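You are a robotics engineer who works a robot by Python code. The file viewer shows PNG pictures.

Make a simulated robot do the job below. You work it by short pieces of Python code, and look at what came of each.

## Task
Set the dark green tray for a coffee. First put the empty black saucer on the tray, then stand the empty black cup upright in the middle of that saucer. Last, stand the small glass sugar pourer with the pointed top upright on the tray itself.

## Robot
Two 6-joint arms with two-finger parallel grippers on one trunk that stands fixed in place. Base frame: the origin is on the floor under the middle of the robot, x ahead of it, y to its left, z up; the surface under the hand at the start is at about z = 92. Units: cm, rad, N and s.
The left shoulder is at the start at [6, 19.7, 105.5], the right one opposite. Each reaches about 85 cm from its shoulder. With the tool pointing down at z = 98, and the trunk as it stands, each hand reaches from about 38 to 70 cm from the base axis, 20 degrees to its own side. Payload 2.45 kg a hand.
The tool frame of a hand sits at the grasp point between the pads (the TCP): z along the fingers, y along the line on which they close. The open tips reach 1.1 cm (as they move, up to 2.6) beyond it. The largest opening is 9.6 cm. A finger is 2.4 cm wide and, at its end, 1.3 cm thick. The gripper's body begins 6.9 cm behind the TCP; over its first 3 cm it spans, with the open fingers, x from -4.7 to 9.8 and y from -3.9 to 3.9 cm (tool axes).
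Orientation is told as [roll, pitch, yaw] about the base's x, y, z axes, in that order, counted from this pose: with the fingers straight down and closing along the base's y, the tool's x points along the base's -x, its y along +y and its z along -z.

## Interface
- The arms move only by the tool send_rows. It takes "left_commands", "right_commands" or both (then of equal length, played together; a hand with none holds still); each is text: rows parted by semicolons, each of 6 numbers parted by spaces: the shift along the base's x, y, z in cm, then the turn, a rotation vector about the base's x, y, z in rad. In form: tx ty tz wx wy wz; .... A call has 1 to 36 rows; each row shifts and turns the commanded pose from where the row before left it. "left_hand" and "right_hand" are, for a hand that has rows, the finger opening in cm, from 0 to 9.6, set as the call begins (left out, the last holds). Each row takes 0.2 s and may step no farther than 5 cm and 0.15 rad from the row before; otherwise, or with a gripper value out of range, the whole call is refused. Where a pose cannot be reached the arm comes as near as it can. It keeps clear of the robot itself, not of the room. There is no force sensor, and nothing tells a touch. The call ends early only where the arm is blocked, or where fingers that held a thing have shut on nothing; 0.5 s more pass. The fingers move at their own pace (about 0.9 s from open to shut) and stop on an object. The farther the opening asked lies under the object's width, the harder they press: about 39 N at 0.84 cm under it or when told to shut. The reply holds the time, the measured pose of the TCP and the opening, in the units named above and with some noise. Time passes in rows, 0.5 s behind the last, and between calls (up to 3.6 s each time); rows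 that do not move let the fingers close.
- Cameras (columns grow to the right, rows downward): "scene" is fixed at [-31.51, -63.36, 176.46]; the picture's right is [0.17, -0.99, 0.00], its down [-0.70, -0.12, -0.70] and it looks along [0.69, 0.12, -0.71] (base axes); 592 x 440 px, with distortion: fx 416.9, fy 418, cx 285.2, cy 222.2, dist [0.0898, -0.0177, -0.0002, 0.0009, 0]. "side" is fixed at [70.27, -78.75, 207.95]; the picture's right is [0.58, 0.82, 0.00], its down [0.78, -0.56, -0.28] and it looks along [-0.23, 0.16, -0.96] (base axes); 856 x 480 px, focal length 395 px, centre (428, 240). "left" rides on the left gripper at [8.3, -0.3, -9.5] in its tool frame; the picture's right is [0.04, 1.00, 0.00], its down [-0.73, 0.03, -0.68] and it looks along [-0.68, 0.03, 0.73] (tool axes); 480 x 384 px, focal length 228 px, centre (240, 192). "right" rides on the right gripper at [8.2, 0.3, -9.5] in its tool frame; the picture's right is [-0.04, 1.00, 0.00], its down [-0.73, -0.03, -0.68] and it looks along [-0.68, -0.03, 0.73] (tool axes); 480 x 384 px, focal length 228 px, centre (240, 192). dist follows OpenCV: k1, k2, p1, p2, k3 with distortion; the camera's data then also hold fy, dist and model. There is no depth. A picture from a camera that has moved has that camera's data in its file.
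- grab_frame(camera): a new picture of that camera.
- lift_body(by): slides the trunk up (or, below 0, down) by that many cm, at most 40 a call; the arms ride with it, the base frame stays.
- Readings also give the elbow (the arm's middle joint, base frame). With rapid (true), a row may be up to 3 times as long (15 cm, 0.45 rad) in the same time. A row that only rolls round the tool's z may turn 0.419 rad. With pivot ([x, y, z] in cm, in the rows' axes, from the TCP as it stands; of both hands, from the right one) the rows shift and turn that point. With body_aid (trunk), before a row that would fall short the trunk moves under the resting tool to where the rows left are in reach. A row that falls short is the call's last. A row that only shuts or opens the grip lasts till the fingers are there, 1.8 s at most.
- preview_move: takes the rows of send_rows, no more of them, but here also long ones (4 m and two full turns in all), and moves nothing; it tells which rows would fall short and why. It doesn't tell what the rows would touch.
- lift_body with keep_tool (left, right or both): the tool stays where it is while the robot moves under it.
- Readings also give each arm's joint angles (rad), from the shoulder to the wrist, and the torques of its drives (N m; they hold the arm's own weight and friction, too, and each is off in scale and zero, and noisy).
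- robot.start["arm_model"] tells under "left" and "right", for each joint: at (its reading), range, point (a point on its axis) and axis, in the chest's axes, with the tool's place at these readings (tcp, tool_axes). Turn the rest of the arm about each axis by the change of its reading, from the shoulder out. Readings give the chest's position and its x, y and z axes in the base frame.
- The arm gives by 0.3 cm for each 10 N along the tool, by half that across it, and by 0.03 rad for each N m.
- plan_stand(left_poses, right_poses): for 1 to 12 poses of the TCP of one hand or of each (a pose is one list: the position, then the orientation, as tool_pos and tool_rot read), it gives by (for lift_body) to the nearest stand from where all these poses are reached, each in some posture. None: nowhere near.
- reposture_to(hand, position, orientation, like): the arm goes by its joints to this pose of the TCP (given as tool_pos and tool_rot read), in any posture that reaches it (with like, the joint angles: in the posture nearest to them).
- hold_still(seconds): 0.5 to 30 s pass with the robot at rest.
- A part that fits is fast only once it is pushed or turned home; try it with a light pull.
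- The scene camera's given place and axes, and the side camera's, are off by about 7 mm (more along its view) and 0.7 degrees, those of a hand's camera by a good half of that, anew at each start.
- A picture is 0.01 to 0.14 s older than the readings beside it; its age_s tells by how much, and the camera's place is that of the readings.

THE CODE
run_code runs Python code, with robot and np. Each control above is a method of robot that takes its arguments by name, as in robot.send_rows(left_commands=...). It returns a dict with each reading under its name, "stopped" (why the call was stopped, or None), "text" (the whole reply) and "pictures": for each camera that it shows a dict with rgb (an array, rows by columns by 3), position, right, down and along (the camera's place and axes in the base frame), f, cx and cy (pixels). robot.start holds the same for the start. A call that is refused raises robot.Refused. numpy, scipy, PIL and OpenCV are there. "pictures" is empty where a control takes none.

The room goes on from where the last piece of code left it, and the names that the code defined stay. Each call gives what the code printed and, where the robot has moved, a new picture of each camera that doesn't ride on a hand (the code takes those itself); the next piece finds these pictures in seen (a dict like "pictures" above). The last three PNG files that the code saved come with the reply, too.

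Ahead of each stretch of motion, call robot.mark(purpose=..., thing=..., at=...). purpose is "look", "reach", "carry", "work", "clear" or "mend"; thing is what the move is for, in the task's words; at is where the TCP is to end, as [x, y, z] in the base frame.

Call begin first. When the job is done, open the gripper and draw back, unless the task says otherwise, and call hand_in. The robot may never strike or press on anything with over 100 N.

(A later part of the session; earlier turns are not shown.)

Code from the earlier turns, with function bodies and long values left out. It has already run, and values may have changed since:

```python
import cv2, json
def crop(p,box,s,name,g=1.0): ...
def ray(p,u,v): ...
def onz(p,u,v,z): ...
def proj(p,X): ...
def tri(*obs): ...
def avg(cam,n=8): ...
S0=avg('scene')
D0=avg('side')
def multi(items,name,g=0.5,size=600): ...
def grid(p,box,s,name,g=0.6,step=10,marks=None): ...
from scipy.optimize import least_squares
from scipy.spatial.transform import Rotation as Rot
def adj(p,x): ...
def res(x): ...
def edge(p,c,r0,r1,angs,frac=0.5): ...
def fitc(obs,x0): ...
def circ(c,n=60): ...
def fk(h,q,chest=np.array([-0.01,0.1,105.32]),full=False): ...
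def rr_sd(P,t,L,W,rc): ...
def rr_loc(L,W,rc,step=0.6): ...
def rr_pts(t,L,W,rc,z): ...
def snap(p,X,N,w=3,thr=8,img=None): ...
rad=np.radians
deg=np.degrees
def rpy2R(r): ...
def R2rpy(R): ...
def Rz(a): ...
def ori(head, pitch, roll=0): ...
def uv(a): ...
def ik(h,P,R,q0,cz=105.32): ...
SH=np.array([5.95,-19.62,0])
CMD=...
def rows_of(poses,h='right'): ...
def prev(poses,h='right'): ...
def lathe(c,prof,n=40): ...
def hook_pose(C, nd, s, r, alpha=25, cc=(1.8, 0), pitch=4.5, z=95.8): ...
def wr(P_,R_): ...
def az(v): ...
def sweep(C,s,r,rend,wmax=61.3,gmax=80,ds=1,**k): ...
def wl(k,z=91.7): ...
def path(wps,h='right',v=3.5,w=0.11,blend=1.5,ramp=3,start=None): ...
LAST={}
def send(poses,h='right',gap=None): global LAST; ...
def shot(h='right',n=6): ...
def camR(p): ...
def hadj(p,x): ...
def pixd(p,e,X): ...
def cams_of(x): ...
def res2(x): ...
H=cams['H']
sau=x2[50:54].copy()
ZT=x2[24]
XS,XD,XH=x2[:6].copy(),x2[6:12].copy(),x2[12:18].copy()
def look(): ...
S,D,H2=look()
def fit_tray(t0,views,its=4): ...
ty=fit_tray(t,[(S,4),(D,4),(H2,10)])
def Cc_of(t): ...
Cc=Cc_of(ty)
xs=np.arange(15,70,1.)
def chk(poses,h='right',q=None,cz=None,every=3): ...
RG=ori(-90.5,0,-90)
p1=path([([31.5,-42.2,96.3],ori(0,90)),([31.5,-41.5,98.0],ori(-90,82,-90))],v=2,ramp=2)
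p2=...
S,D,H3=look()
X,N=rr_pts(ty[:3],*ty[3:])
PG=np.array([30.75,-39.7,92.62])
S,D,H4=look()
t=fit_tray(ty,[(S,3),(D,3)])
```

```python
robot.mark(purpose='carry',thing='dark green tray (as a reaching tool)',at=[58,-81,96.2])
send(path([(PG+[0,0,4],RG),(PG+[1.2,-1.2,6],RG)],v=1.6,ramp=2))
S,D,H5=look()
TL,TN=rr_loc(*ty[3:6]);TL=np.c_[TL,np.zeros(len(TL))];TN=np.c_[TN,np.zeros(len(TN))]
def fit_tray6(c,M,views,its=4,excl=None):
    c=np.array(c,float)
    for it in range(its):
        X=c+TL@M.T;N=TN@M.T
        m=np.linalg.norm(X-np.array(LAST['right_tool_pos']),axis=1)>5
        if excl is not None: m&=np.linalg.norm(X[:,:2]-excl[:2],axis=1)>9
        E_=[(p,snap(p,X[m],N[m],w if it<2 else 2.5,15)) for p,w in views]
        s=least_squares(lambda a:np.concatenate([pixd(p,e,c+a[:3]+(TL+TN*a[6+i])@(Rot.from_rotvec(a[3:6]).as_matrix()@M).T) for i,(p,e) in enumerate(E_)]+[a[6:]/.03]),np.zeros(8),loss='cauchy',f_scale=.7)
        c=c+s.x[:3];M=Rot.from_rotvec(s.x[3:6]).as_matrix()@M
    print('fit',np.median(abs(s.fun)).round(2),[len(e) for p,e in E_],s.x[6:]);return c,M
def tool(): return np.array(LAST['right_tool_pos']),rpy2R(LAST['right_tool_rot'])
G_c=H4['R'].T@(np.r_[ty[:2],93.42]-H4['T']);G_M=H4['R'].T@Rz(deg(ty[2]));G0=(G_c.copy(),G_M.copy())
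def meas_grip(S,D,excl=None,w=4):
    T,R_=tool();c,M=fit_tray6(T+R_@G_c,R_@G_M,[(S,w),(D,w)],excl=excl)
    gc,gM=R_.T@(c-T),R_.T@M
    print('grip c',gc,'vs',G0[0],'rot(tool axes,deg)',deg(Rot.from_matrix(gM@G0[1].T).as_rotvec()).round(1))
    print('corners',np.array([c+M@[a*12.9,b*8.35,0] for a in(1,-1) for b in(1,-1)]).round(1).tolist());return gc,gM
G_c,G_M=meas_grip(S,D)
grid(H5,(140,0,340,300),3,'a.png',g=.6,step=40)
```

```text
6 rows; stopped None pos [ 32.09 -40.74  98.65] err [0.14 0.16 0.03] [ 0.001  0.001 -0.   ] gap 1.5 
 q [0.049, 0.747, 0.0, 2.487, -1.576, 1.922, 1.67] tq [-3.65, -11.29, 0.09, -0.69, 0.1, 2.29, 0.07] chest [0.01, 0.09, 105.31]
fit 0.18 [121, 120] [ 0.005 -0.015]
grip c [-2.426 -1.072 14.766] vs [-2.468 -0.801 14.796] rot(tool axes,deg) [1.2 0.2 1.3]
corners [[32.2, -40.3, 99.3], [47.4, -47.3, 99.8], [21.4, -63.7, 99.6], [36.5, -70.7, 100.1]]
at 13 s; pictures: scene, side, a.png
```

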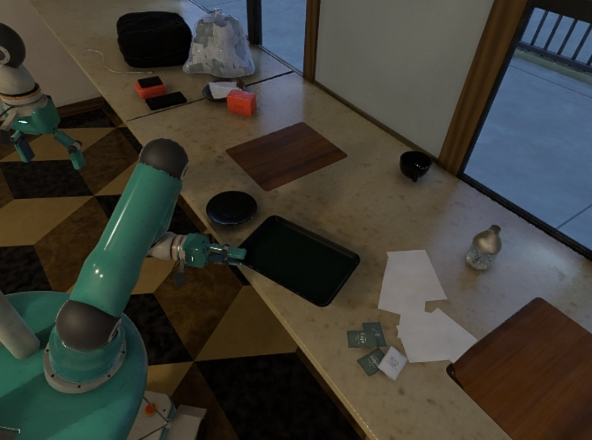

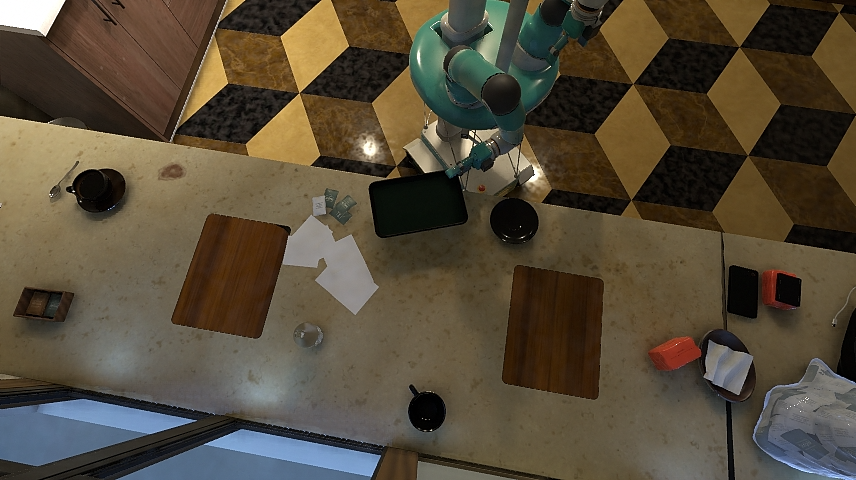

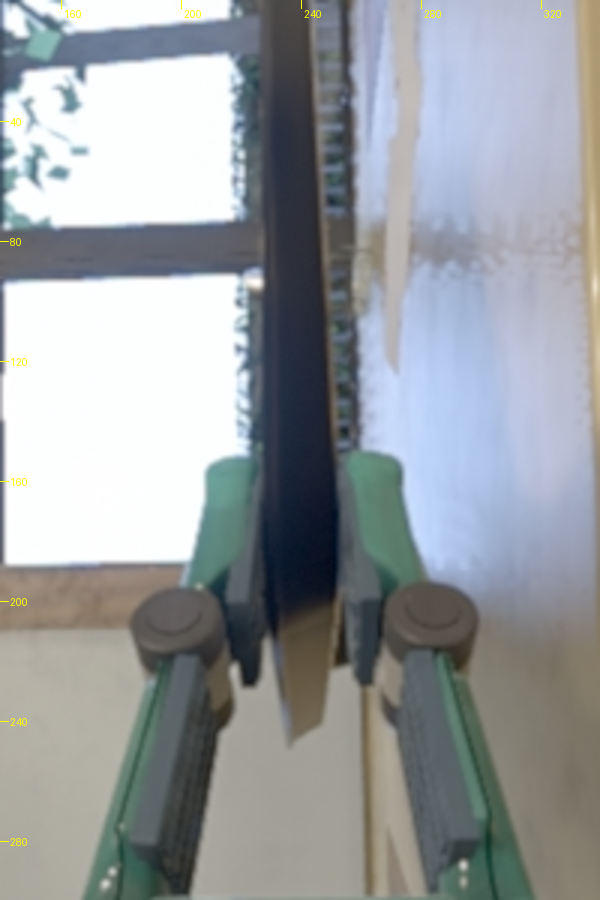

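```python
S1,D1=adj(S0,XS),adj(D0,XD)
cupr=tri((S1,395+315/15,146+210/15),(D1,396+31.2,378+33.6))[0];cup=cupr[:2]
pl=tri((S1,454+33.3,217+25.5),(D1,288+270/15,315+303/15))[0];pb=tri((S1,454+24.5,217+43),(D1,288+355/15,315+308/15))[0]
pour=(pl[:2]+pb[:2])/2;print(cupr,pl,pb)
PAPER=np.array([onz(D1,u,v,ZT) for u,v in[(283,264),(317,268),(318.5,259.5),(323,258),(327,266),(315,280.2),(355.5,315),(379,286.7),(351.5,234.2),(311,215)]])[:,:2];print(PAPER.round(1).tolist())
wk=[onz(D1,u,v,ZT) for u,v in[(385,446.3),(417,452.4),(500,468)]];print([round(a[0]-a[1],2) for a in wk])
def dpaper(C): return -cv2.pointPolygonTest((PAPER*100).astype(np.int32),(float(C[0]*100),float(C[1]*100)),True)/100
def hook_pose(C,nd,s,r,pitch=6.3,z=96.1):
    R_=ori(0,pitch,-90);M=R_@G_M
    R_=Rz(nd-90-az(M[:,0]))@R_;M=R_@G_M
    K=R_@G_c+M@[ty[3]/2-ty[5]-s,ty[4]/2,0]
    T=np.r_[C[:2],0]-uv(nd)*r-K;T[2]=z
    return T,R_
def trayX(T,R_): return T+R_@G_c+TL@(R_@G_M).T
def dwall(T,R_):
    X=trayX(T,R_);return (184.0-(X[:,0]-X[:,1]).max())/2**.5
def show(sw,q,cz=101,st=2):
    for C_,nd,g,(T,R_) in sw[::st]+sw[-1:]:
        q,e=ik('right',T,R_,q,cz);X=trayX(T,R_)
        print(C_[:2].round(1),'rad',round(np.linalg.norm(C_-SH),1),'nd',round(nd),'g',round(g),T.round(1),round(az(R_[:,2])),q[[0,1,3,4,5,6]].round(2),'paper %.1f wall %.1f cup %.1f zmin %.1f'%(dpaper(C_),dwall(T,R_),np.linalg.norm(X[:,:2]-cup,axis=1).min(),X[:,2].min()-1.5))
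sw=sweep(pour,19,3.3,81,wmax=60.8);show(sw,np.array([0.7,1.1,0,0.6,-2.3,0.5,0.9]))
```

```text
[ 82.259 -86.347  97.755] [  47.939 -101.533   99.371] [  47.633 -101.553   92.986]
[[24.5, -98.1], [31.4, -90.4], [29.4, -88.7], [29.8, -87.4], [32.6, -87.7], [34.3, -92.8], [49.8, -88.6], [46.9, -78.5], [28.5, -76.4], [15.9, -83.2]]
[np.float64(184.03), np.float64(184.11), np.float64(184.24)]
[  47.8 -101.5] rad 92.0 nd -191 g 38 [ 55.6 -82.5  96.1] -77 [ 0.73  1.07  0.68 -2.15  0.72  0.48] paper 12.0 wall 4.5 cup 9.8 zmin 92.8
[  45.8 -101.1] rad 90.7 nd -194 g 40 [ 54.6 -82.5  96.1] -80 [ 0.73  1.07  0.68 -2.11  0.77  0.46] paper 11.1 wall 5.8 cup 11.1 zmin 92.8
[  43.9 -100.6] rad 89.5 nd -197 g 42 [ 53.7 -82.5  96.1] -83 [ 0.72  1.07  0.68 -2.08  0.82  0.44] paper 10.1 wall 7.2 cup 12.4 zmin 92.8
[  42. -100.] rad 88.1 nd -200 g 44 [ 52.7 -82.4  96.1] -86 [ 0.72  1.07  0.68 -2.05  0.87  0.43] paper 9.0 wall 8.7 cup 13.7 zmin 92.8
[ 40.1 -99.3] rad 86.7 nd -203 g 46 [ 51.7 -82.3  96.1] -89 [ 0.71  1.07  0.68 -2.02  0.93  0.41] paper 7.8 wall 10.2 cup 15.1 zmin 92.8
[ 38.3 -98.5] rad 85.2 nd -206 g 48 [ 50.8 -82.1  96.1] -92 [ 0.71  1.07  0.68 -2.    0.98  0.4 ] paper 6.6 wall 11.9 cup 16.5 zmin 92.8
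[ 36.5 -97.6] rad 83.7 nd -209 g 50 [ 49.8 -81.8  96.1] -94 [ 0.7   1.07  0.68 -1.97  1.03  0.4 ] paper 5.2 wall 13.7 cup 18.0 zmin 92.8
[ 34.8 -96.6] rad 82.2 nd -212 g 52 [ 48.8 -81.5  96.1] -97 [ 0.7   1.07  0.68 -1.95  1.08  0.39] paper 3.8 wall 15.6 cup 19.4 zmin 92.8
[ 33.1 -95.5] rad 80.6 nd -215 g 54 [ 47.9 -81.2  96.1] -100 [ 0.7   1.07  0.68 -1.93  1.13  0.39] paper 3.0 wall 17.5 cup 20.9 zmin 92.8
[ 33.1 -95.5] rad 80.6 nd -215 g 54 [ 47.9 -81.2  96.1] -100 [ 0.7   1.07  0.68 -1.93  1.13  0.39] paper 3.0 wall 17.5 cup 20.9 zmin 92.8
at 13 s; pictures: none, as the robot has not moved
```

```python
def clear(poses,objs):
    for n,(c,r_) in objs.items():
        print(n,min(np.linalg.norm(trayX(*p)[:,:2]-c[:2],axis=1).min()-r_ for p in poses).round(2),end='; ')
    print('wall',min(dwall(*p) for p in poses).round(2),'zmin',min(trayX(*p)[:,2].min()-1.5 for p in poses).round(2))
Tp,Rp=hook_pose(pour,-192,19,3.3+1.8)
Tm,Rm=hook_pose(pour,-194,33,3.3+3)
ps=path([(Tm+[0,0,5],Rm),(Tp+[0,0,5],Rp)],v=3.2,blend=4,ramp=4)
clear(ps,dict(pour=(pour,3.3),cup=(cup,4.8),handle=(cup+[-7.5,0],1)));chk(ps);print(prev(ps),Tp)
robot.mark(purpose='reach',thing='glass sugar pourer (with the tray edge)',at=list(Tp))
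send(ps)
def lift(by,**k):
    global LAST
    r=robot.lift_body(by=by,**k);LAST=r;print(r['stopped'],r['right_tool_pos'],r['right_tool_rot'],r['chest position'],r['right_joint angles'])
    for h in CMD:
        if k.get('keep_tool') not in(h,'both'): CMD[h]=(CMD[h][0]+[0,0,by],CMD[h][1])
S,D,H6=look();gc,gM=meas_grip(S,D)
if np.linalg.norm(gc-G_c)<0.6:
    lift(-5);S,D,H6=look();gc,gM=meas_grip(S,D)
grid(H6,(100,0,380,384),3,'a.png',g=.6,step=40)
grid(S,(250,130,540,330),4,'b.png',g=.6,step=40)
```

```text
pour 1.8; cup 1.46; handle -0.93; wall 2.84 zmin 97.76
qmin [ 0.07  0.68  0.    0.23 -2.15  0.64  0.11  0.  ] 
qmax [ 0.71  1.27  0.    2.47 -1.61  1.92  1.65  0.45] 
step [0.05 0.07 0.   0.18 0.09 0.09 0.12 0.25] 
end [ 0.71  1.26  0.    0.23 -1.86  0.64  0.11  0.45]
right hand would fall short: row 21 (row 21: the arm is stretched; short by 0.9 cm and 0.0 rad; no clear posture reaches the last pose from here; with body_aid the robot looks for a place from which the rows are in reach) [ 57.669 -82.976  96.1  ]
21 rows; stopped None pos [ 57.87 -82.12 101.18] err [0.2  0.86 0.08] [-0.002  0.004  0.001] gap 1.55 
 q [0.689, 1.253, 0.0, 0.255, -1.869, 0.672, 0.119] tq [-6.23, -22.4, 0.06, -8.76, -1.39, 0.36, 0.07] chest [0.01, 0.08, 105.3]
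fit 0.21 [94, 121] [-0.01   0.031]
grip c [-2.244 -0.713 14.954] vs [-2.468 -0.801 14.796] rot(tool axes,deg) [ 1.2 -0.3  1.8]
corners [[57.7, -82.0, 101.5], [74.0, -85.3, 101.3], [52.5, -107.2, 99.2], [68.9, -110.5, 99.0]]
None [58.0, -82.04, 96.01] [-1.462, 0.002, 0.216] [0.15, 0.04, 100.23] [0.688, 1.257, 0.0, 0.246, -1.862, 0.674, 0.112]
fit 0.16 [106, 122] [-0.003  0.015]
grip c [-2.237 -1.086 14.897] vs [-2.468 -0.801 14.796] rot(tool axes,deg) [0.9 0.  1.1]
corners [[57.9, -81.9, 96.8], [74.2, -85.3, 96.4], [52.6, -107.0, 94.5], [68.9, -110.4, 94.1]]
at 19 s; pictures: scene, side, a.png, b.png
```

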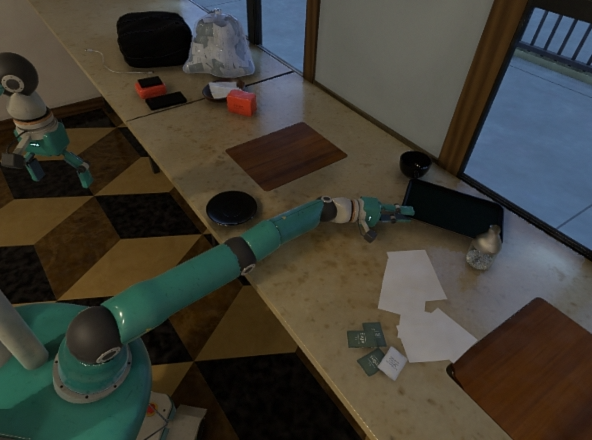

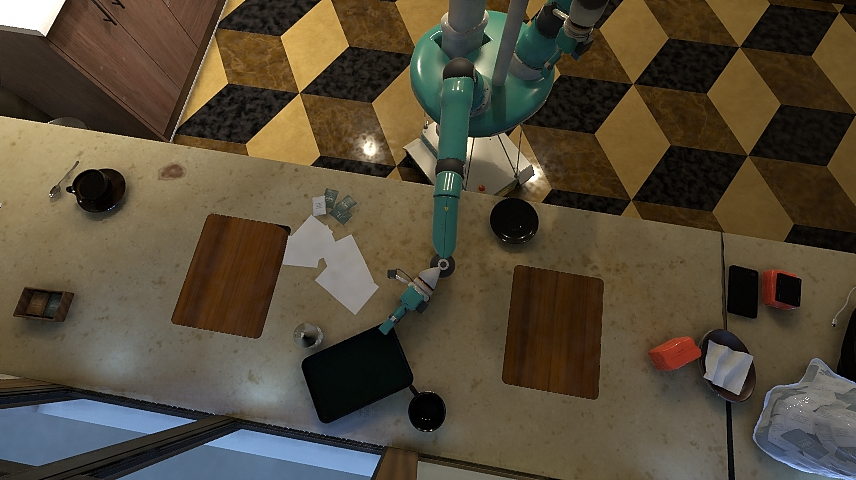

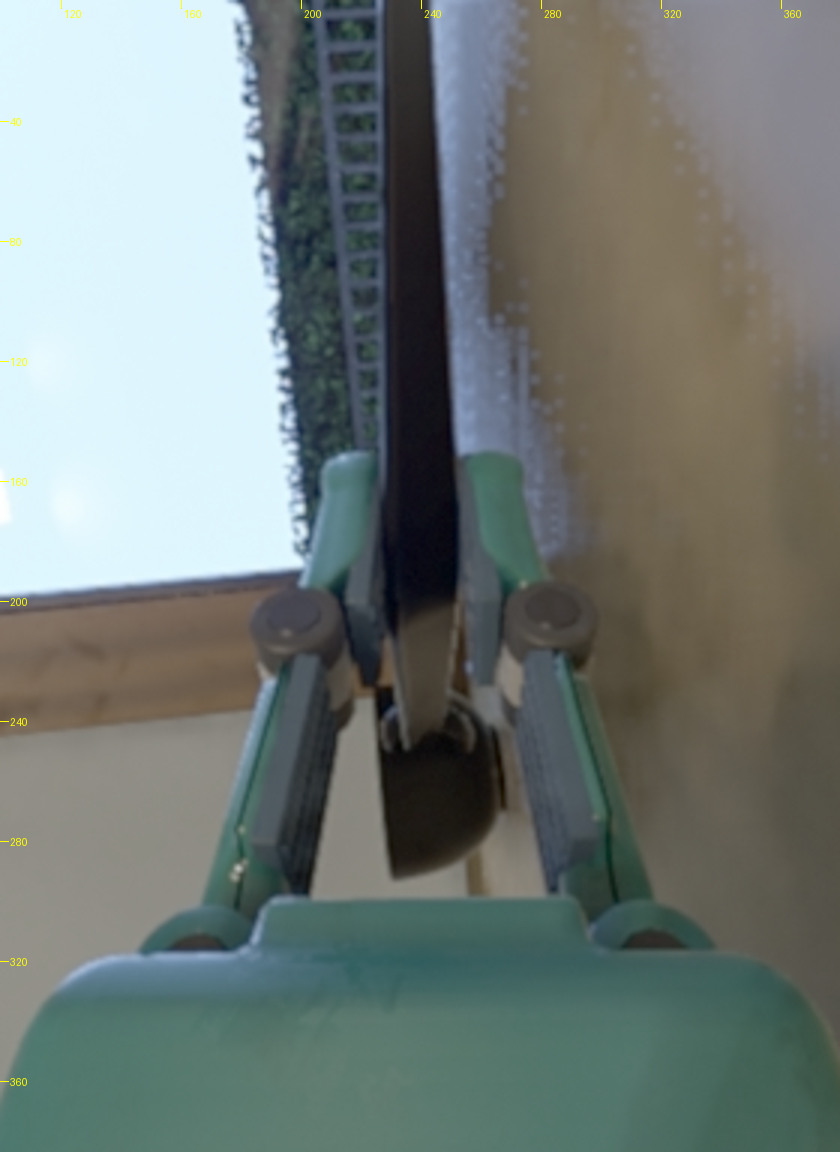

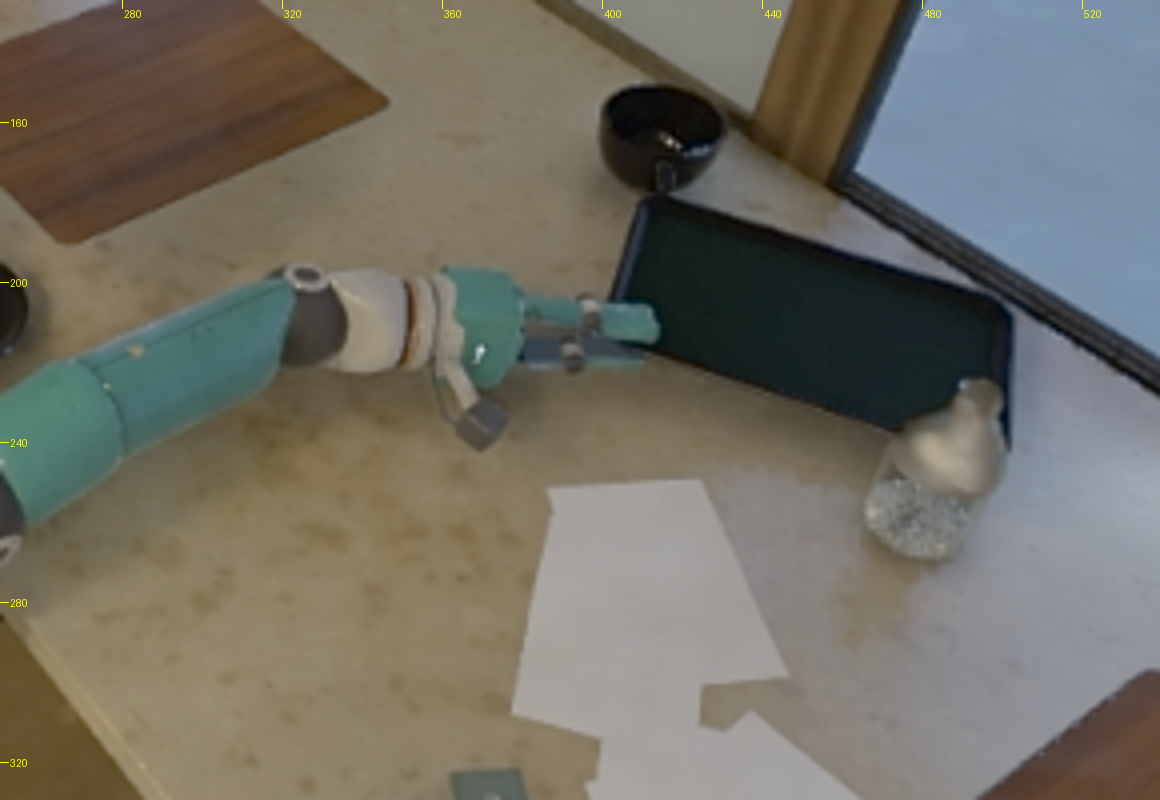

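```python
print(LAST['text'])
multi([(D1,(420,402),32),(D,(420,402),32)],'a.png',size=640)
multi([(S1,(415,168),22),(S,(415,168),22)],'b.png',size=640)
print(prev([CMD['right']]))
grid(H6,(210,220,290,305),10,'c.png',g=.5)
```

```text
clock: 19.2
left_tool_pos: [29.98, -5.4, 119.02]
left_tool_rot: [0.002, -0.001, 0.001]
left_finger_gap: 9.63
left_joint angles: [-1.005, 0.382, 0.0, 1.302, -0.188, 1.752, 0.998]
left_joint torques: [-2.31, -8.33, 0.2, -6.09, -0.02, 0.03, -0.04]
left_elbow: [14.26, 17.41, 132.77]
right_tool_pos: [58.0, -82.04, 96.01]
right_tool_rot: [-1.462, 0.002, 0.216]
right_finger_gap: 1.5
right_joint angles: [0.688, 1.257, 0.0, 0.246, -1.862, 0.674, 0.112]
right_joint torques: [-5.87, -22.69, 0.13, -8.81, -1.41, 0.17, 0.03]
right_elbow: [31.51, -41.98, 99.61]
trunk travel left (down, up): [-48.0, 11.0]
chest position: [0.15, 0.04, 100.23]
chest axes: [[1.0, 0.0, -0.0005], [0.0, 1.0, 0.0002], [0.0005, -0.0002, 1.0]]
every row is in reach
at 19 s; pictures: scene, side, a.png, b.png, c.png
```

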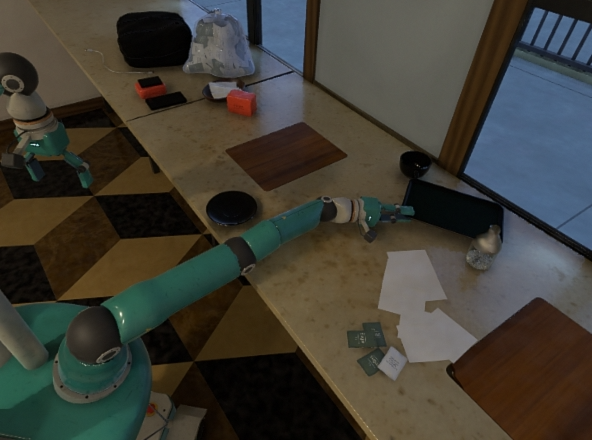

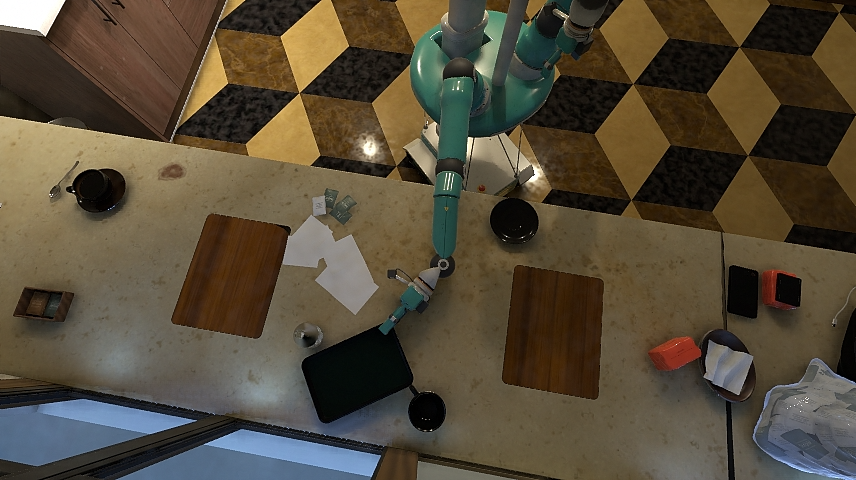

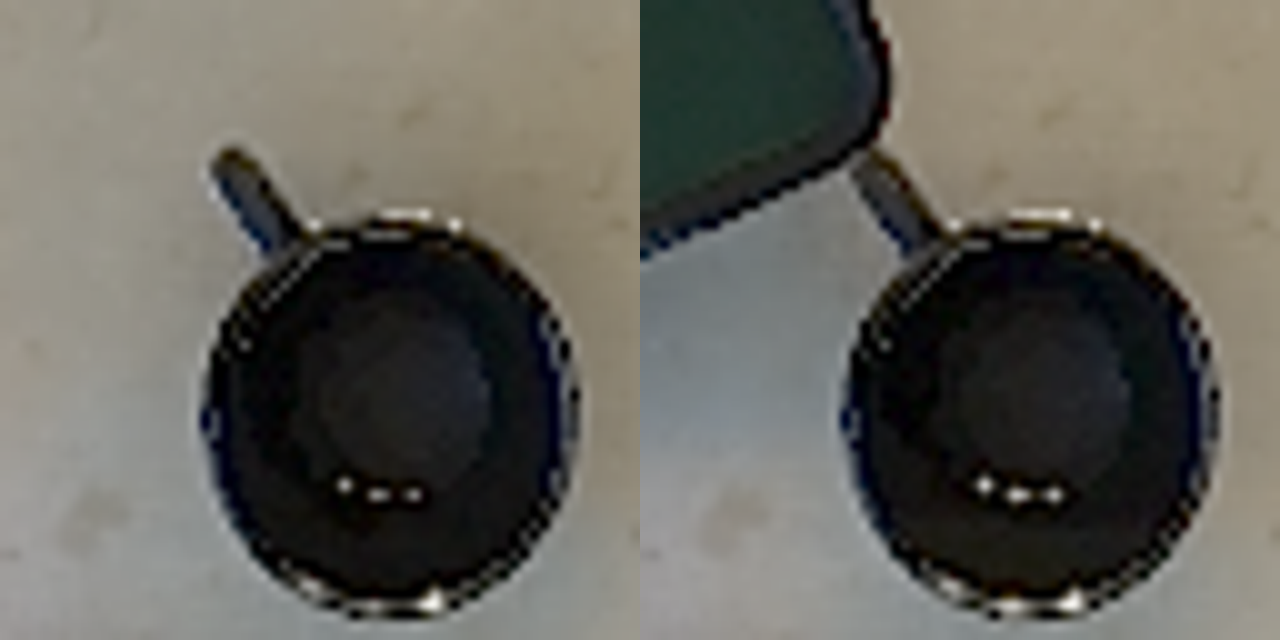

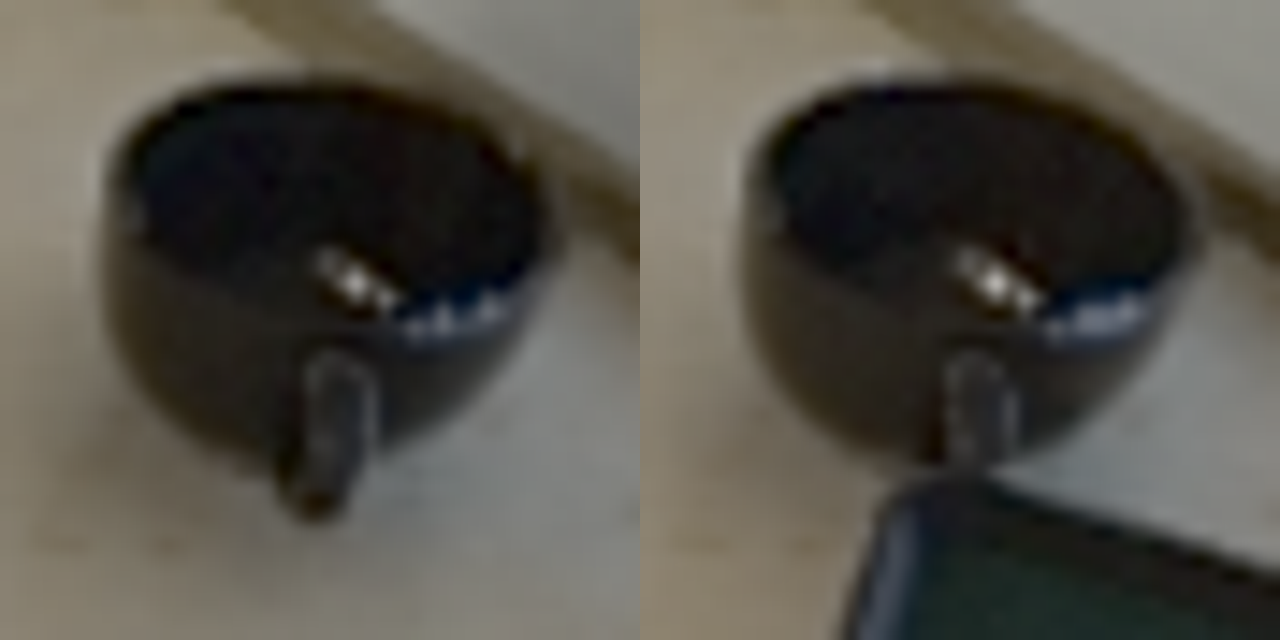

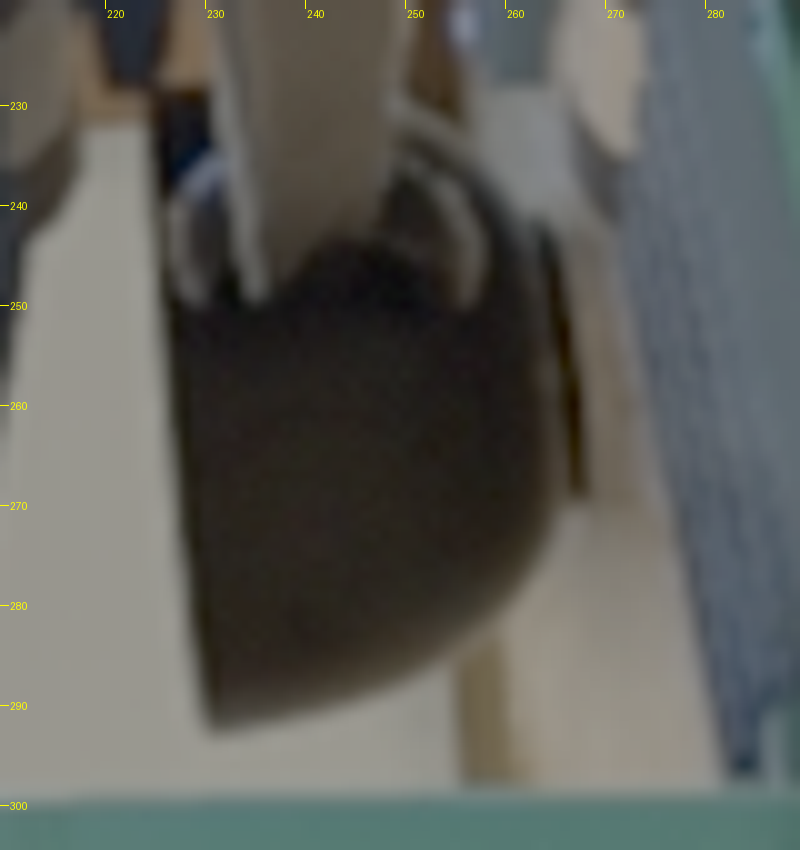

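```python
CMD['right']=(np.array([57.95,-82.08,96.05]),CMD['right'][1])
G_c,G_M=(G_c+gc)/2,Rot.from_matrix([G_M,gM]).mean().as_matrix()
def go(poses,h='right',gap=None):
    t=prev(poses,h);assert t.startswith('every row is in reach'),t
    return send(poses,h,gap)
def push_rows(C,nd0,nd1,dist,s,r,v=0.9,lead=0,**k):
    tot=dist+lead;n=int(np.ceil(tot/v))+1;sp=np.ones(n);sp[0]=sp[-1]=.5;d=np.cumsum(sp)/sp.sum()*tot-lead
    C=np.r_[C[:2],0.];out=[];last=0
    for di in d:
        if di<=0: out.append(hook_pose(C+uv(nd0)*di,nd0,s,r,**k));continue
        C=C+uv(nd0+(nd1-nd0)*(di+last)/2/dist)*(di-last);last=di
        out.append(hook_pose(C,nd0+(nd1-nd0)*di/dist,s,r,**k))
    return out,C
def rel(C):
    T,R_=tool();M=R_@G_M;c=T+R_@G_c;a=az(M[:,0]);d=np.r_[C[:2]-c[:2],0]
    return ty[3]/2-ty[5]-d@uv(a),d@uv(a+90)-ty[4]/2,a+90-360
print(rel(pour))
ps,Cn=push_rows(pour,-192,-197,6,rel(pour)[0],3.3,lead=1.8);print(Cn,ps[0][0],CMD['right'][0]);chk(ps,q=np.array([0.7,1.1,0,0.6,-2,0.7,0.3]))
robot.mark(purpose='work',thing='glass sugar pourer (draw it into reach with the tray edge)',at=[42,-80,96.1])
go(ps)
S,D,H7=look();gc,gM=meas_grip(S,D,excl=Cn)
pp=[(3.2,ZT+.5),(3.35,99.3),(1.1,102.5),(1.1,104.9)]
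def zoom(p,X,h,name,marks,g=.6,s=None):
    u,v=proj(p,X)[0].astype(int);grid(p,(u-h,v-h,u+h,v+h),s or 400//h,name,g=g,marks=marks)
zoom(S,np.r_[Cn[:2],97],40,'a.png',[('red',lathe(Cn,pp))]);zoom(D,np.r_[Cn[:2],97],30,'b.png',[('red',lathe(Cn,pp))])
```

```text
(np.float64(19.853119029387038), np.float64(5.15112325723493), np.float64(-191.9953484861918))
[  41.979 -100.041    0.   ] [ 57.523 -81.96   96.1  ] [ 57.95 -82.08  96.05]
qmin [ 0.69  0.94  0.    0.4  -2.17  0.7   0.24  0.  ] 
qmax [ 0.72  1.19  0.    0.93 -1.96  0.89  0.58  0.  ] 
step [0.01 0.09 0.   0.19 0.11 0.04 0.14 0.  ] 
end [ 0.72  0.94  0.    0.93 -2.17  0.89  0.58  0.  ]
10 rows; stopped None pos [ 52.25 -80.93  96.35] err [0.17 0.05 0.25] [-0.003  0.002  0.009] gap 1.5 
 q [0.716, 0.93, 0.0, 0.948, -2.185, 0.892, 0.59] tq [-4.56, -21.04, 0.11, -8.16, -1.14, 1.47, 0.01] chest [0.07, 0.01, 100.29]
fit 0.19 [96, 96] [0.   0.02]
grip c [-2.117 -0.743 14.929] vs [-2.468 -0.801 14.796] rot(tool axes,deg) [1.  0.1 0.9]
corners [[52.0, -80.7, 96.8], [68.0, -85.4, 96.4], [44.8, -105.4, 94.6], [60.8, -110.1, 94.2]]
at 22 s; pictures: scene, side, a.png, b.png
```

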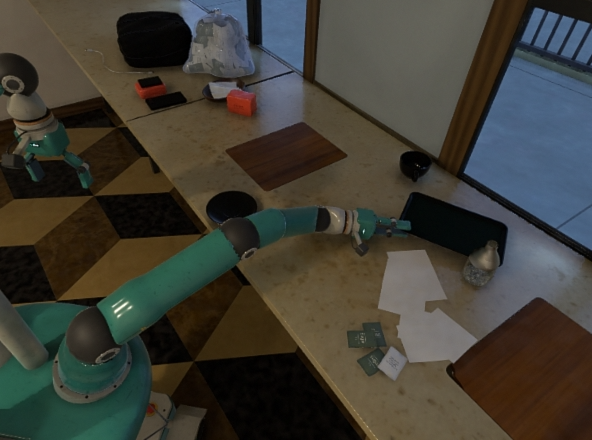

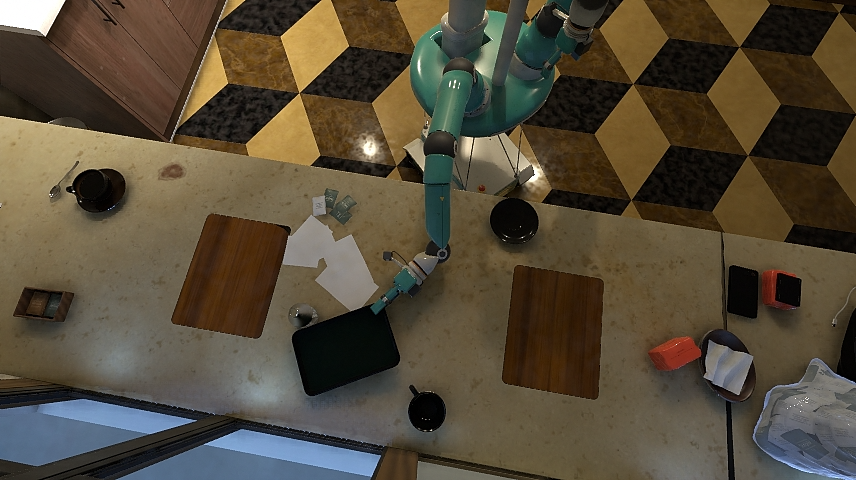

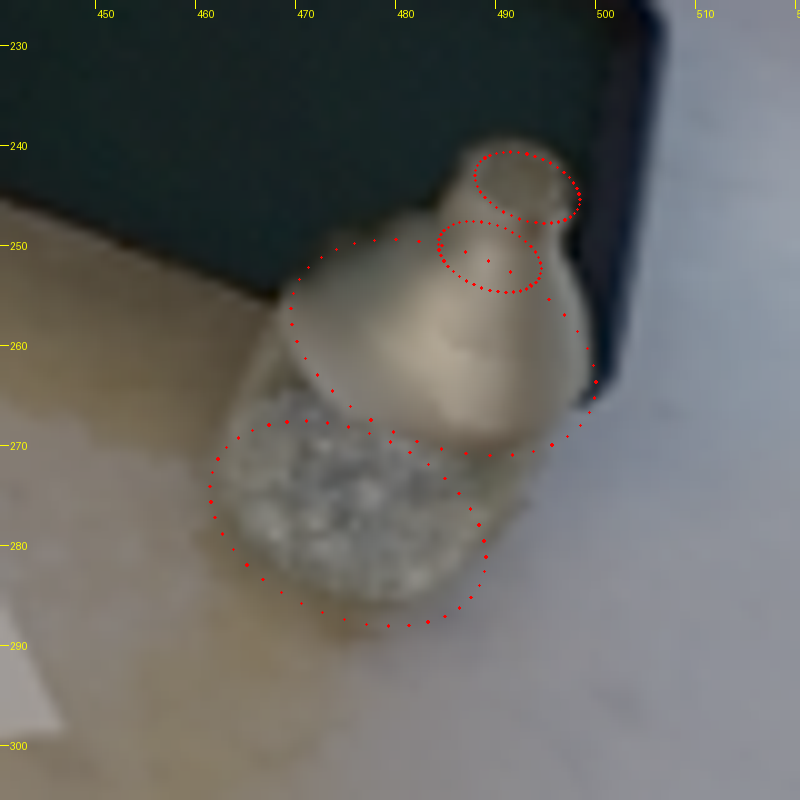

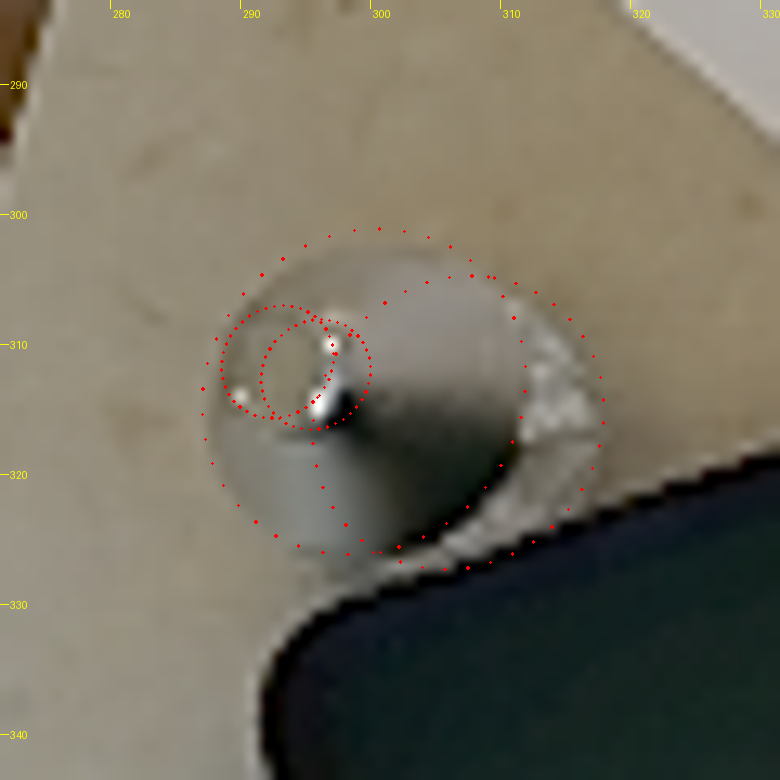

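```python
ps,Cn=push_rows(Cn,-197,-203,10.2,19.85,3.3,v=1.1);print(Cn,dpaper(Cn),np.linalg.norm(Cn-SH));chk(ps)
go(ps)
S,D,H7=look();gc,gM=meas_grip(S,D,excl=Cn)
zoom(S,np.r_[Cn[:2],97],40,'a.png',[('red',lathe(Cn,pp))]);zoom(D,np.r_[Cn[:2],97],30,'b.png',[('red',lathe(Cn,pp))])
pour1=Cn[:2]+[.25,-.1]
sw=sweep(cup,21.3,4.3,84,wmax=61.6);show(sw,np.array([0.7,1.1,0,0.6,-2.3,0.5,0.9]),cz=100.3)
```

```text
[ 32.398 -96.554   0.   ] 4.186002174183255 81.35320990449803
qmin [ 0.72  0.75  0.    0.95 -2.24  0.9   0.59  0.  ] 
qmax [ 0.75  0.93  0.    1.34 -2.18  1.08  0.78  0.  ] 
step [0.   0.02 0.   0.05 0.01 0.02 0.03 0.  ] 
end [ 0.75  0.75  0.    1.34 -2.24  1.08  0.78  0.  ]
11 rows; stopped None pos [ 44.62 -78.54  96.27] err [0.19 0.12 0.17] [-0.007 -0.001  0.009] gap 1.5 
 q [0.75, 0.742, 0.0, 1.358, -2.251, 1.084, 0.799] tq [-3.65, -20.07, 0.24, -7.08, -1.09, 1.76, 0.01] chest [0.07, -0.01, 100.29]
fit 0.18 [96, 96] [-0.005  0.009]
grip c [-2.037 -0.856 14.944] vs [-2.468 -0.801 14.796] rot(tool axes,deg) [1.2 0.2 1.2]
corners [[44.4, -78.4, 96.7], [59.8, -84.7, 96.5], [34.5, -102.1, 94.6], [49.9, -108.5, 94.4]]
[ 82.3 -86.3] rad 101.4 nd -153 g 22 [ 76.7 -63.8  96.1] -39 [ 0.5   1.18  0.55 -2.54  0.32  0.7 ] paper 32.5 wall 1.2 cup 4.3 zmin 92.7
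[ 80.5 -87.2] rad 100.6 nd -156 g 24 [ 76.1 -64.5  96.1] -42 [ 0.49  1.18  0.55 -2.43  0.37  0.61] paper 30.7 wall 0.9 cup 2.3 zmin 92.7
[ 78.6 -88. ] rad 99.8 nd -159 g 26 [ 75.4 -65.   96.1] -45 [ 0.49  1.18  0.55 -2.35  0.42  0.54] paper 28.8 wall 0.7 cup 0.4 zmin 92.7
[ 76.7 -88.7] rad 98.9 nd -162 g 28 [ 74.7 -65.6  96.1] -48 [ 0.49  1.18  0.55 -2.29  0.46  0.49] paper 26.9 wall 0.6 cup 1.7 zmin 92.7
[ 74.8 -89.3] rad 97.9 nd -165 g 30 [ 74.  -66.1  96.1] -51 [ 0.48  1.19  0.55 -2.24  0.51  0.45] paper 25.0 wall 0.7 cup 3.6 zmin 92.7
[ 72.9 -89.7] rad 96.9 nd -168 g 32 [ 73.2 -66.6  96.1] -54 [ 0.48  1.19  0.55 -2.19  0.56  0.41] paper 23.1 wall 0.9 cup 4.9 zmin 92.7
[ 70.9 -90.1] rad 95.9 nd -171 g 34 [ 72.4 -67.   96.1] -57 [ 0.47  1.19  0.55 -2.16  0.61  0.39] paper 21.2 wall 1.2 cup 5.4 zmin 92.7
[ 68.9 -90.4] rad 94.8 nd -174 g 36 [ 71.6 -67.4  96.1] -60 [ 0.47  1.19  0.55 -2.13  0.66  0.37] paper 19.2 wall 1.6 cup 6.1 zmin 92.7
[ 66.9 -90.6] rad 93.6 nd -177 g 37 [ 70.7 -67.7  96.1] -62 [ 0.47  1.19  0.55 -2.1   0.71  0.35] paper 17.3 wall 2.2 cup 6.8 zmin 92.7
[ 65.  -90.7] rad 92.4 nd -180 g 39 [ 69.9 -68.   96.1] -65 [ 0.46  1.19  0.55 -2.07  0.76  0.34] paper 15.3 wall 2.9 cup 5.0 zmin 92.7
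[ 63.  -90.7] rad 91.1 nd -182 g 41 [ 69.  -68.3  96.1] -68 [ 0.46  1.19  0.55 -2.05  0.81  0.33] paper 13.3 wall 3.7 cup 3.3 zmin 92.7
[ 61.  -90.6] rad 89.8 nd -185 g 43 [ 68.  -68.5  96.1] -71 [ 0.46  1.19  0.55 -2.03  0.86  0.32] paper 11.3 wall 4.5 cup 1.5 zmin 92.7
[ 59.  -90.4] rad 88.4 nd -188 g 45 [ 67.1 -68.7  96.1] -74 [ 0.46  1.19  0.55 -2.01  0.91  0.31] paper 9.4 wall 5.5 cup 0.2 zmin 92.7
[ 57.  -90.1] rad 87.0 nd -191 g 47 [ 66.2 -68.8  96.1] -76 [ 0.45  1.19  0.55 -1.99  0.95  0.3 ] paper 7.4 wall 6.6 cup 1.8 zmin 92.7
[ 55.  -89.7] rad 85.5 nd -193 g 48 [ 65.2 -68.9  96.1] -79 [ 0.45  1.2   0.55 -1.97  1.    0.3 ] paper 5.4 wall 7.8 cup 3.3 zmin 92.7
[ 53.1 -89.2] rad 84.0 nd -196 g 50 [ 64.3 -68.9  96.1] -82 [ 0.45  1.2   0.55 -1.95  1.05  0.3 ] paper 3.4 wall 9.1 cup 4.9 zmin 92.7
[ 52.1 -88.9] rad 83.3 nd -197 g 51 [ 63.8 -68.9  96.1] -83 [ 0.45  1.2   0.55 -1.94  1.07  0.29] paper 2.4 wall 9.8 cup 5.6 zmin 92.7
at 25 s; pictures: scene, side, a.png, b.png
```

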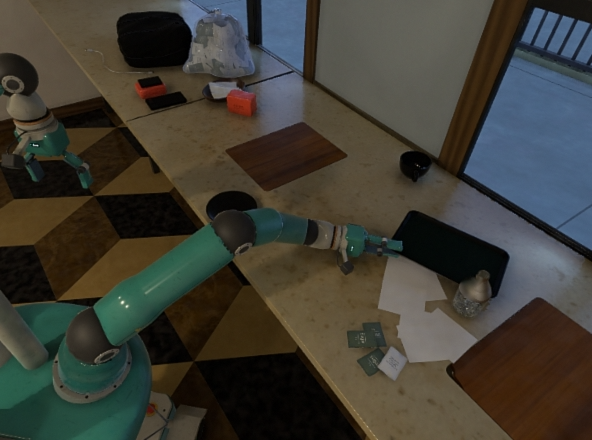

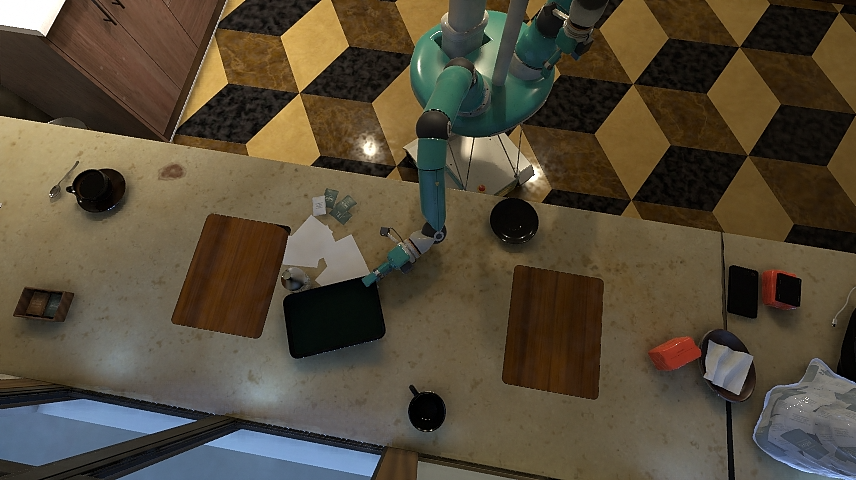

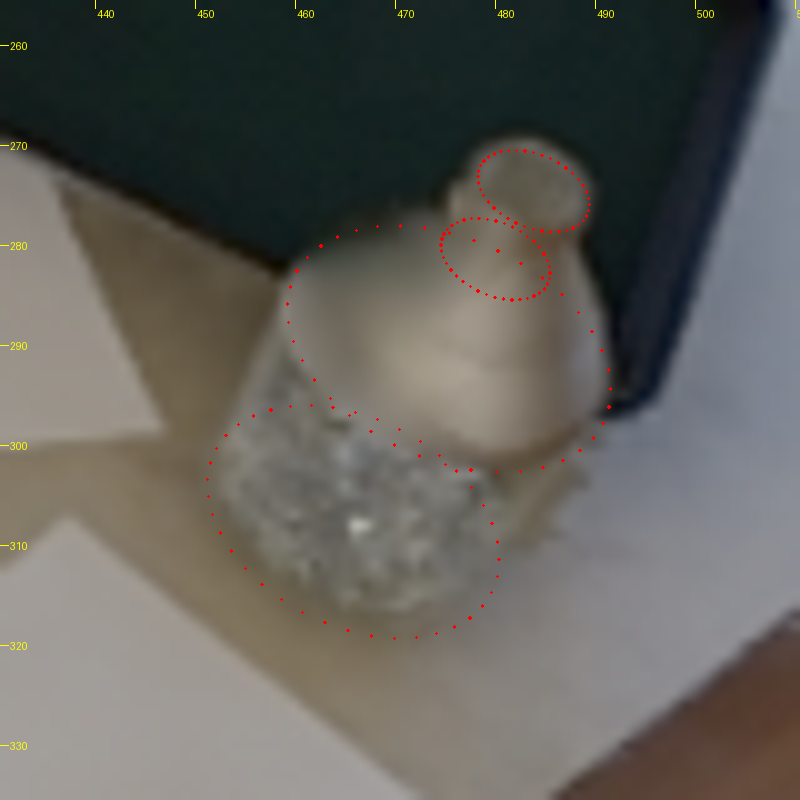

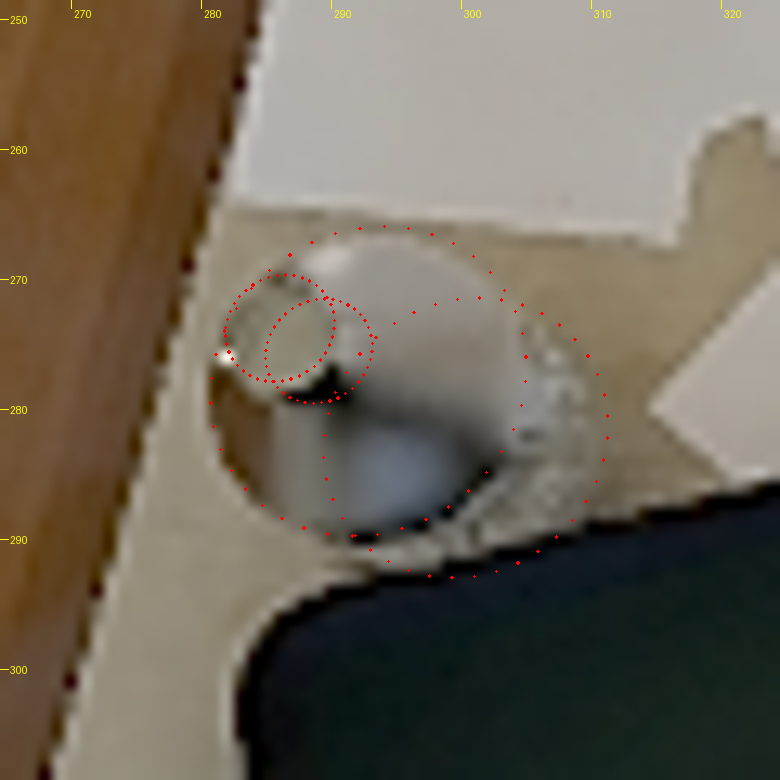

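```python
G_c,G_M=(G_c+gc)/2,Rot.from_matrix([G_M,gM]).mean().as_matrix()
Tc,Rc=hook_pose(cup,-151.5,21.5,5.6);print(Tc,np.linalg.norm((wr(Tc,Rc)-SH)[:2]))
Ta,Ra=hook_pose(cup,-154,25,6.6)
T0,R0_=CMD['right']
ps=path([(T0-uv(-203)*4+[0,0,1.5],Rz(3)@R0_),([61,-70,102.5],ori(-62,6.3,-90)),(Ta+[0,0,6],Ra),(Tc,Rc)],v=3,blend=2,ramp=4)
clear(ps,dict(pour=(pour1,3.3)));chk(ps);print(len(ps),prev(ps))
def cupclear(p):
    T,R_=p;M=R_@G_M;c=T+R_@G_c
    Cp=np.vstack([lathe(cup,[(4.8,97.8),(4.7,96),(4.3,94.5)]),[[cup[0]-7,cup[1],97.3],[cup[0]-8.3,cup[1],95.5]]])
    l=(Cp-c)@M;d=rr_sd(l,np.zeros(3),*ty[3:6]);dz=np.maximum(-1.5-l[:,2],l[:,2])
    return np.hypot(np.maximum(d,0),np.maximum(dz,0)).min()
print([round(cupclear(p),1) for p in ps]);print([round(dwall(*p),1) for p in ps])
```

```text
[ 77.032 -63.108  96.1  ] 61.44911773353445
pour 0.46; wall 1.6 zmin 92.62
qmin [ 0.41  0.73  0.    0.58 -2.63  0.31  0.59  0.  ] 
qmax [ 0.75  1.17  0.    1.31 -2.22  1.06  0.79  0.  ] 
step [0.03 0.06 0.   0.1  0.08 0.07 0.07 0.  ] 
end [ 0.5   1.17  0.    0.58 -2.63  0.31  0.79  0.  ]
20 every row is in reach
[np.float64(13.4), np.float64(12.1), np.float64(10.1), np.float64(8.0), np.float64(6.3), np.float64(4.5), np.float64(2.8), np.float64(1.8), np.float64(1.4), np.float64(1.2), np.float64(1.1), np.float64(1.1), np.float64(1.1), np.float64(1.1), np.float64(1.1), np.float64(1.0), np.float64(1.4), np.float64(1.2), np.float64(1.3), np.float64(1.3)]
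[np.float64(17.3), np.float64(15.9), np.float64(14.0), np.float64(12.3), np.float64(11.0), np.float64(10.0), np.float64(9.0), np.float64(8.2), np.float64(7.4), np.float64(6.7), np.float64(6.0), np.float64(5.3), np.float64(4.8), np.float64(4.4), np.float64(4.0), np.float64(3.5), np.float64(2.8), np.float64(2.2), np.float64(1.8), np.float64(1.6)]
at 25 s; pictures: scene, side
```

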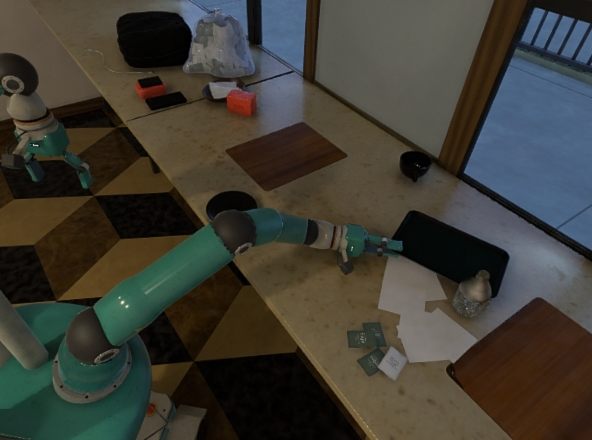

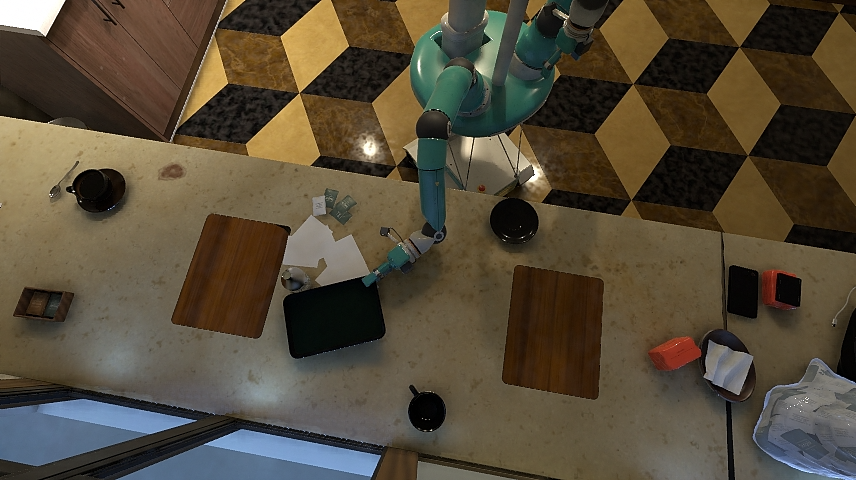

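```python
Tb,Rb=hook_pose(cup,-152,23.3,6.2)
ps=path([(T0-uv(-203)*4+[0,0,2],Rz(3)@R0_),([60,-70.5,104.5],ori(-63,6.3,-90)),(Ta+[0,0,8.2],Ra),(Tb+[0,0,1.5],Rb)],v=3,blend=2,ramp=4)
chk(ps);cc_=min(cupclear(p) for p in ps);dw=min(dwall(*p) for p in ps);print(cc_,dw);assert cc_>1.4 and dw>2
robot.mark(purpose='reach',thing='empty black cup (with the tray edge)',at=list(Tc))
go(ps)
S,D,H8=look();gc,gM=meas_grip(S,D,excl=cup)
cp=[(4.8,97.75),(4.65,96),(4.25,94.5),(2.1,92.1)]
T,R_=tool()
zoom(S,np.r_[90,-78,95],60,'a.png',[('red',lathe(cup,cp)),('yellow',trayX(T,R_))]);zoom(D,np.r_[88,-76,95],70,'b.png',[('red',lathe(cup,cp)),('yellow',trayX(T,R_)),('red',wl(184,ZT))],s=7)
```

```text
qmin [ 0.4   0.69  0.    0.73 -2.62  0.4   0.5   0.  ] 
qmax [ 0.75  1.08  0.    1.31 -2.21  1.06  0.78  0.  ] 
step [0.03 0.06 0.   0.1  0.1  0.06 0.1  0.  ] 
end [ 0.46  1.08  0.    0.73 -2.62  0.4   0.78  0.  ]
1.5491760288801748 2.9642252848962047
20 rows; stopped None pos [ 77.08 -61.06  97.6 ] err [ 0.16  0.14 -0.  ] [-0.002  0.002  0.002] gap 1.5 
 q [0.457, 1.07, 0.0, 0.747, -2.618, 0.401, 0.78] tq [-6.81, -22.14, 0.17, -8.6, -0.62, 1.6, 0.05] chest [0.07, 0.0, 100.28]
fit 0.16 [86, 108] [-0.001  0.012]
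grip c [-2.082 -1.007 15.127] vs [-2.468 -0.801 14.796] rot(tool axes,deg) [ 1.2 -0.   0.9]
corners [[76.9, -61.3, 98.2], [91.6, -53.3, 97.8], [89.1, -83.9, 96.0], [103.8, -76.0, 95.6]]
at 30 s; pictures: scene, side, a.png, b.png
```

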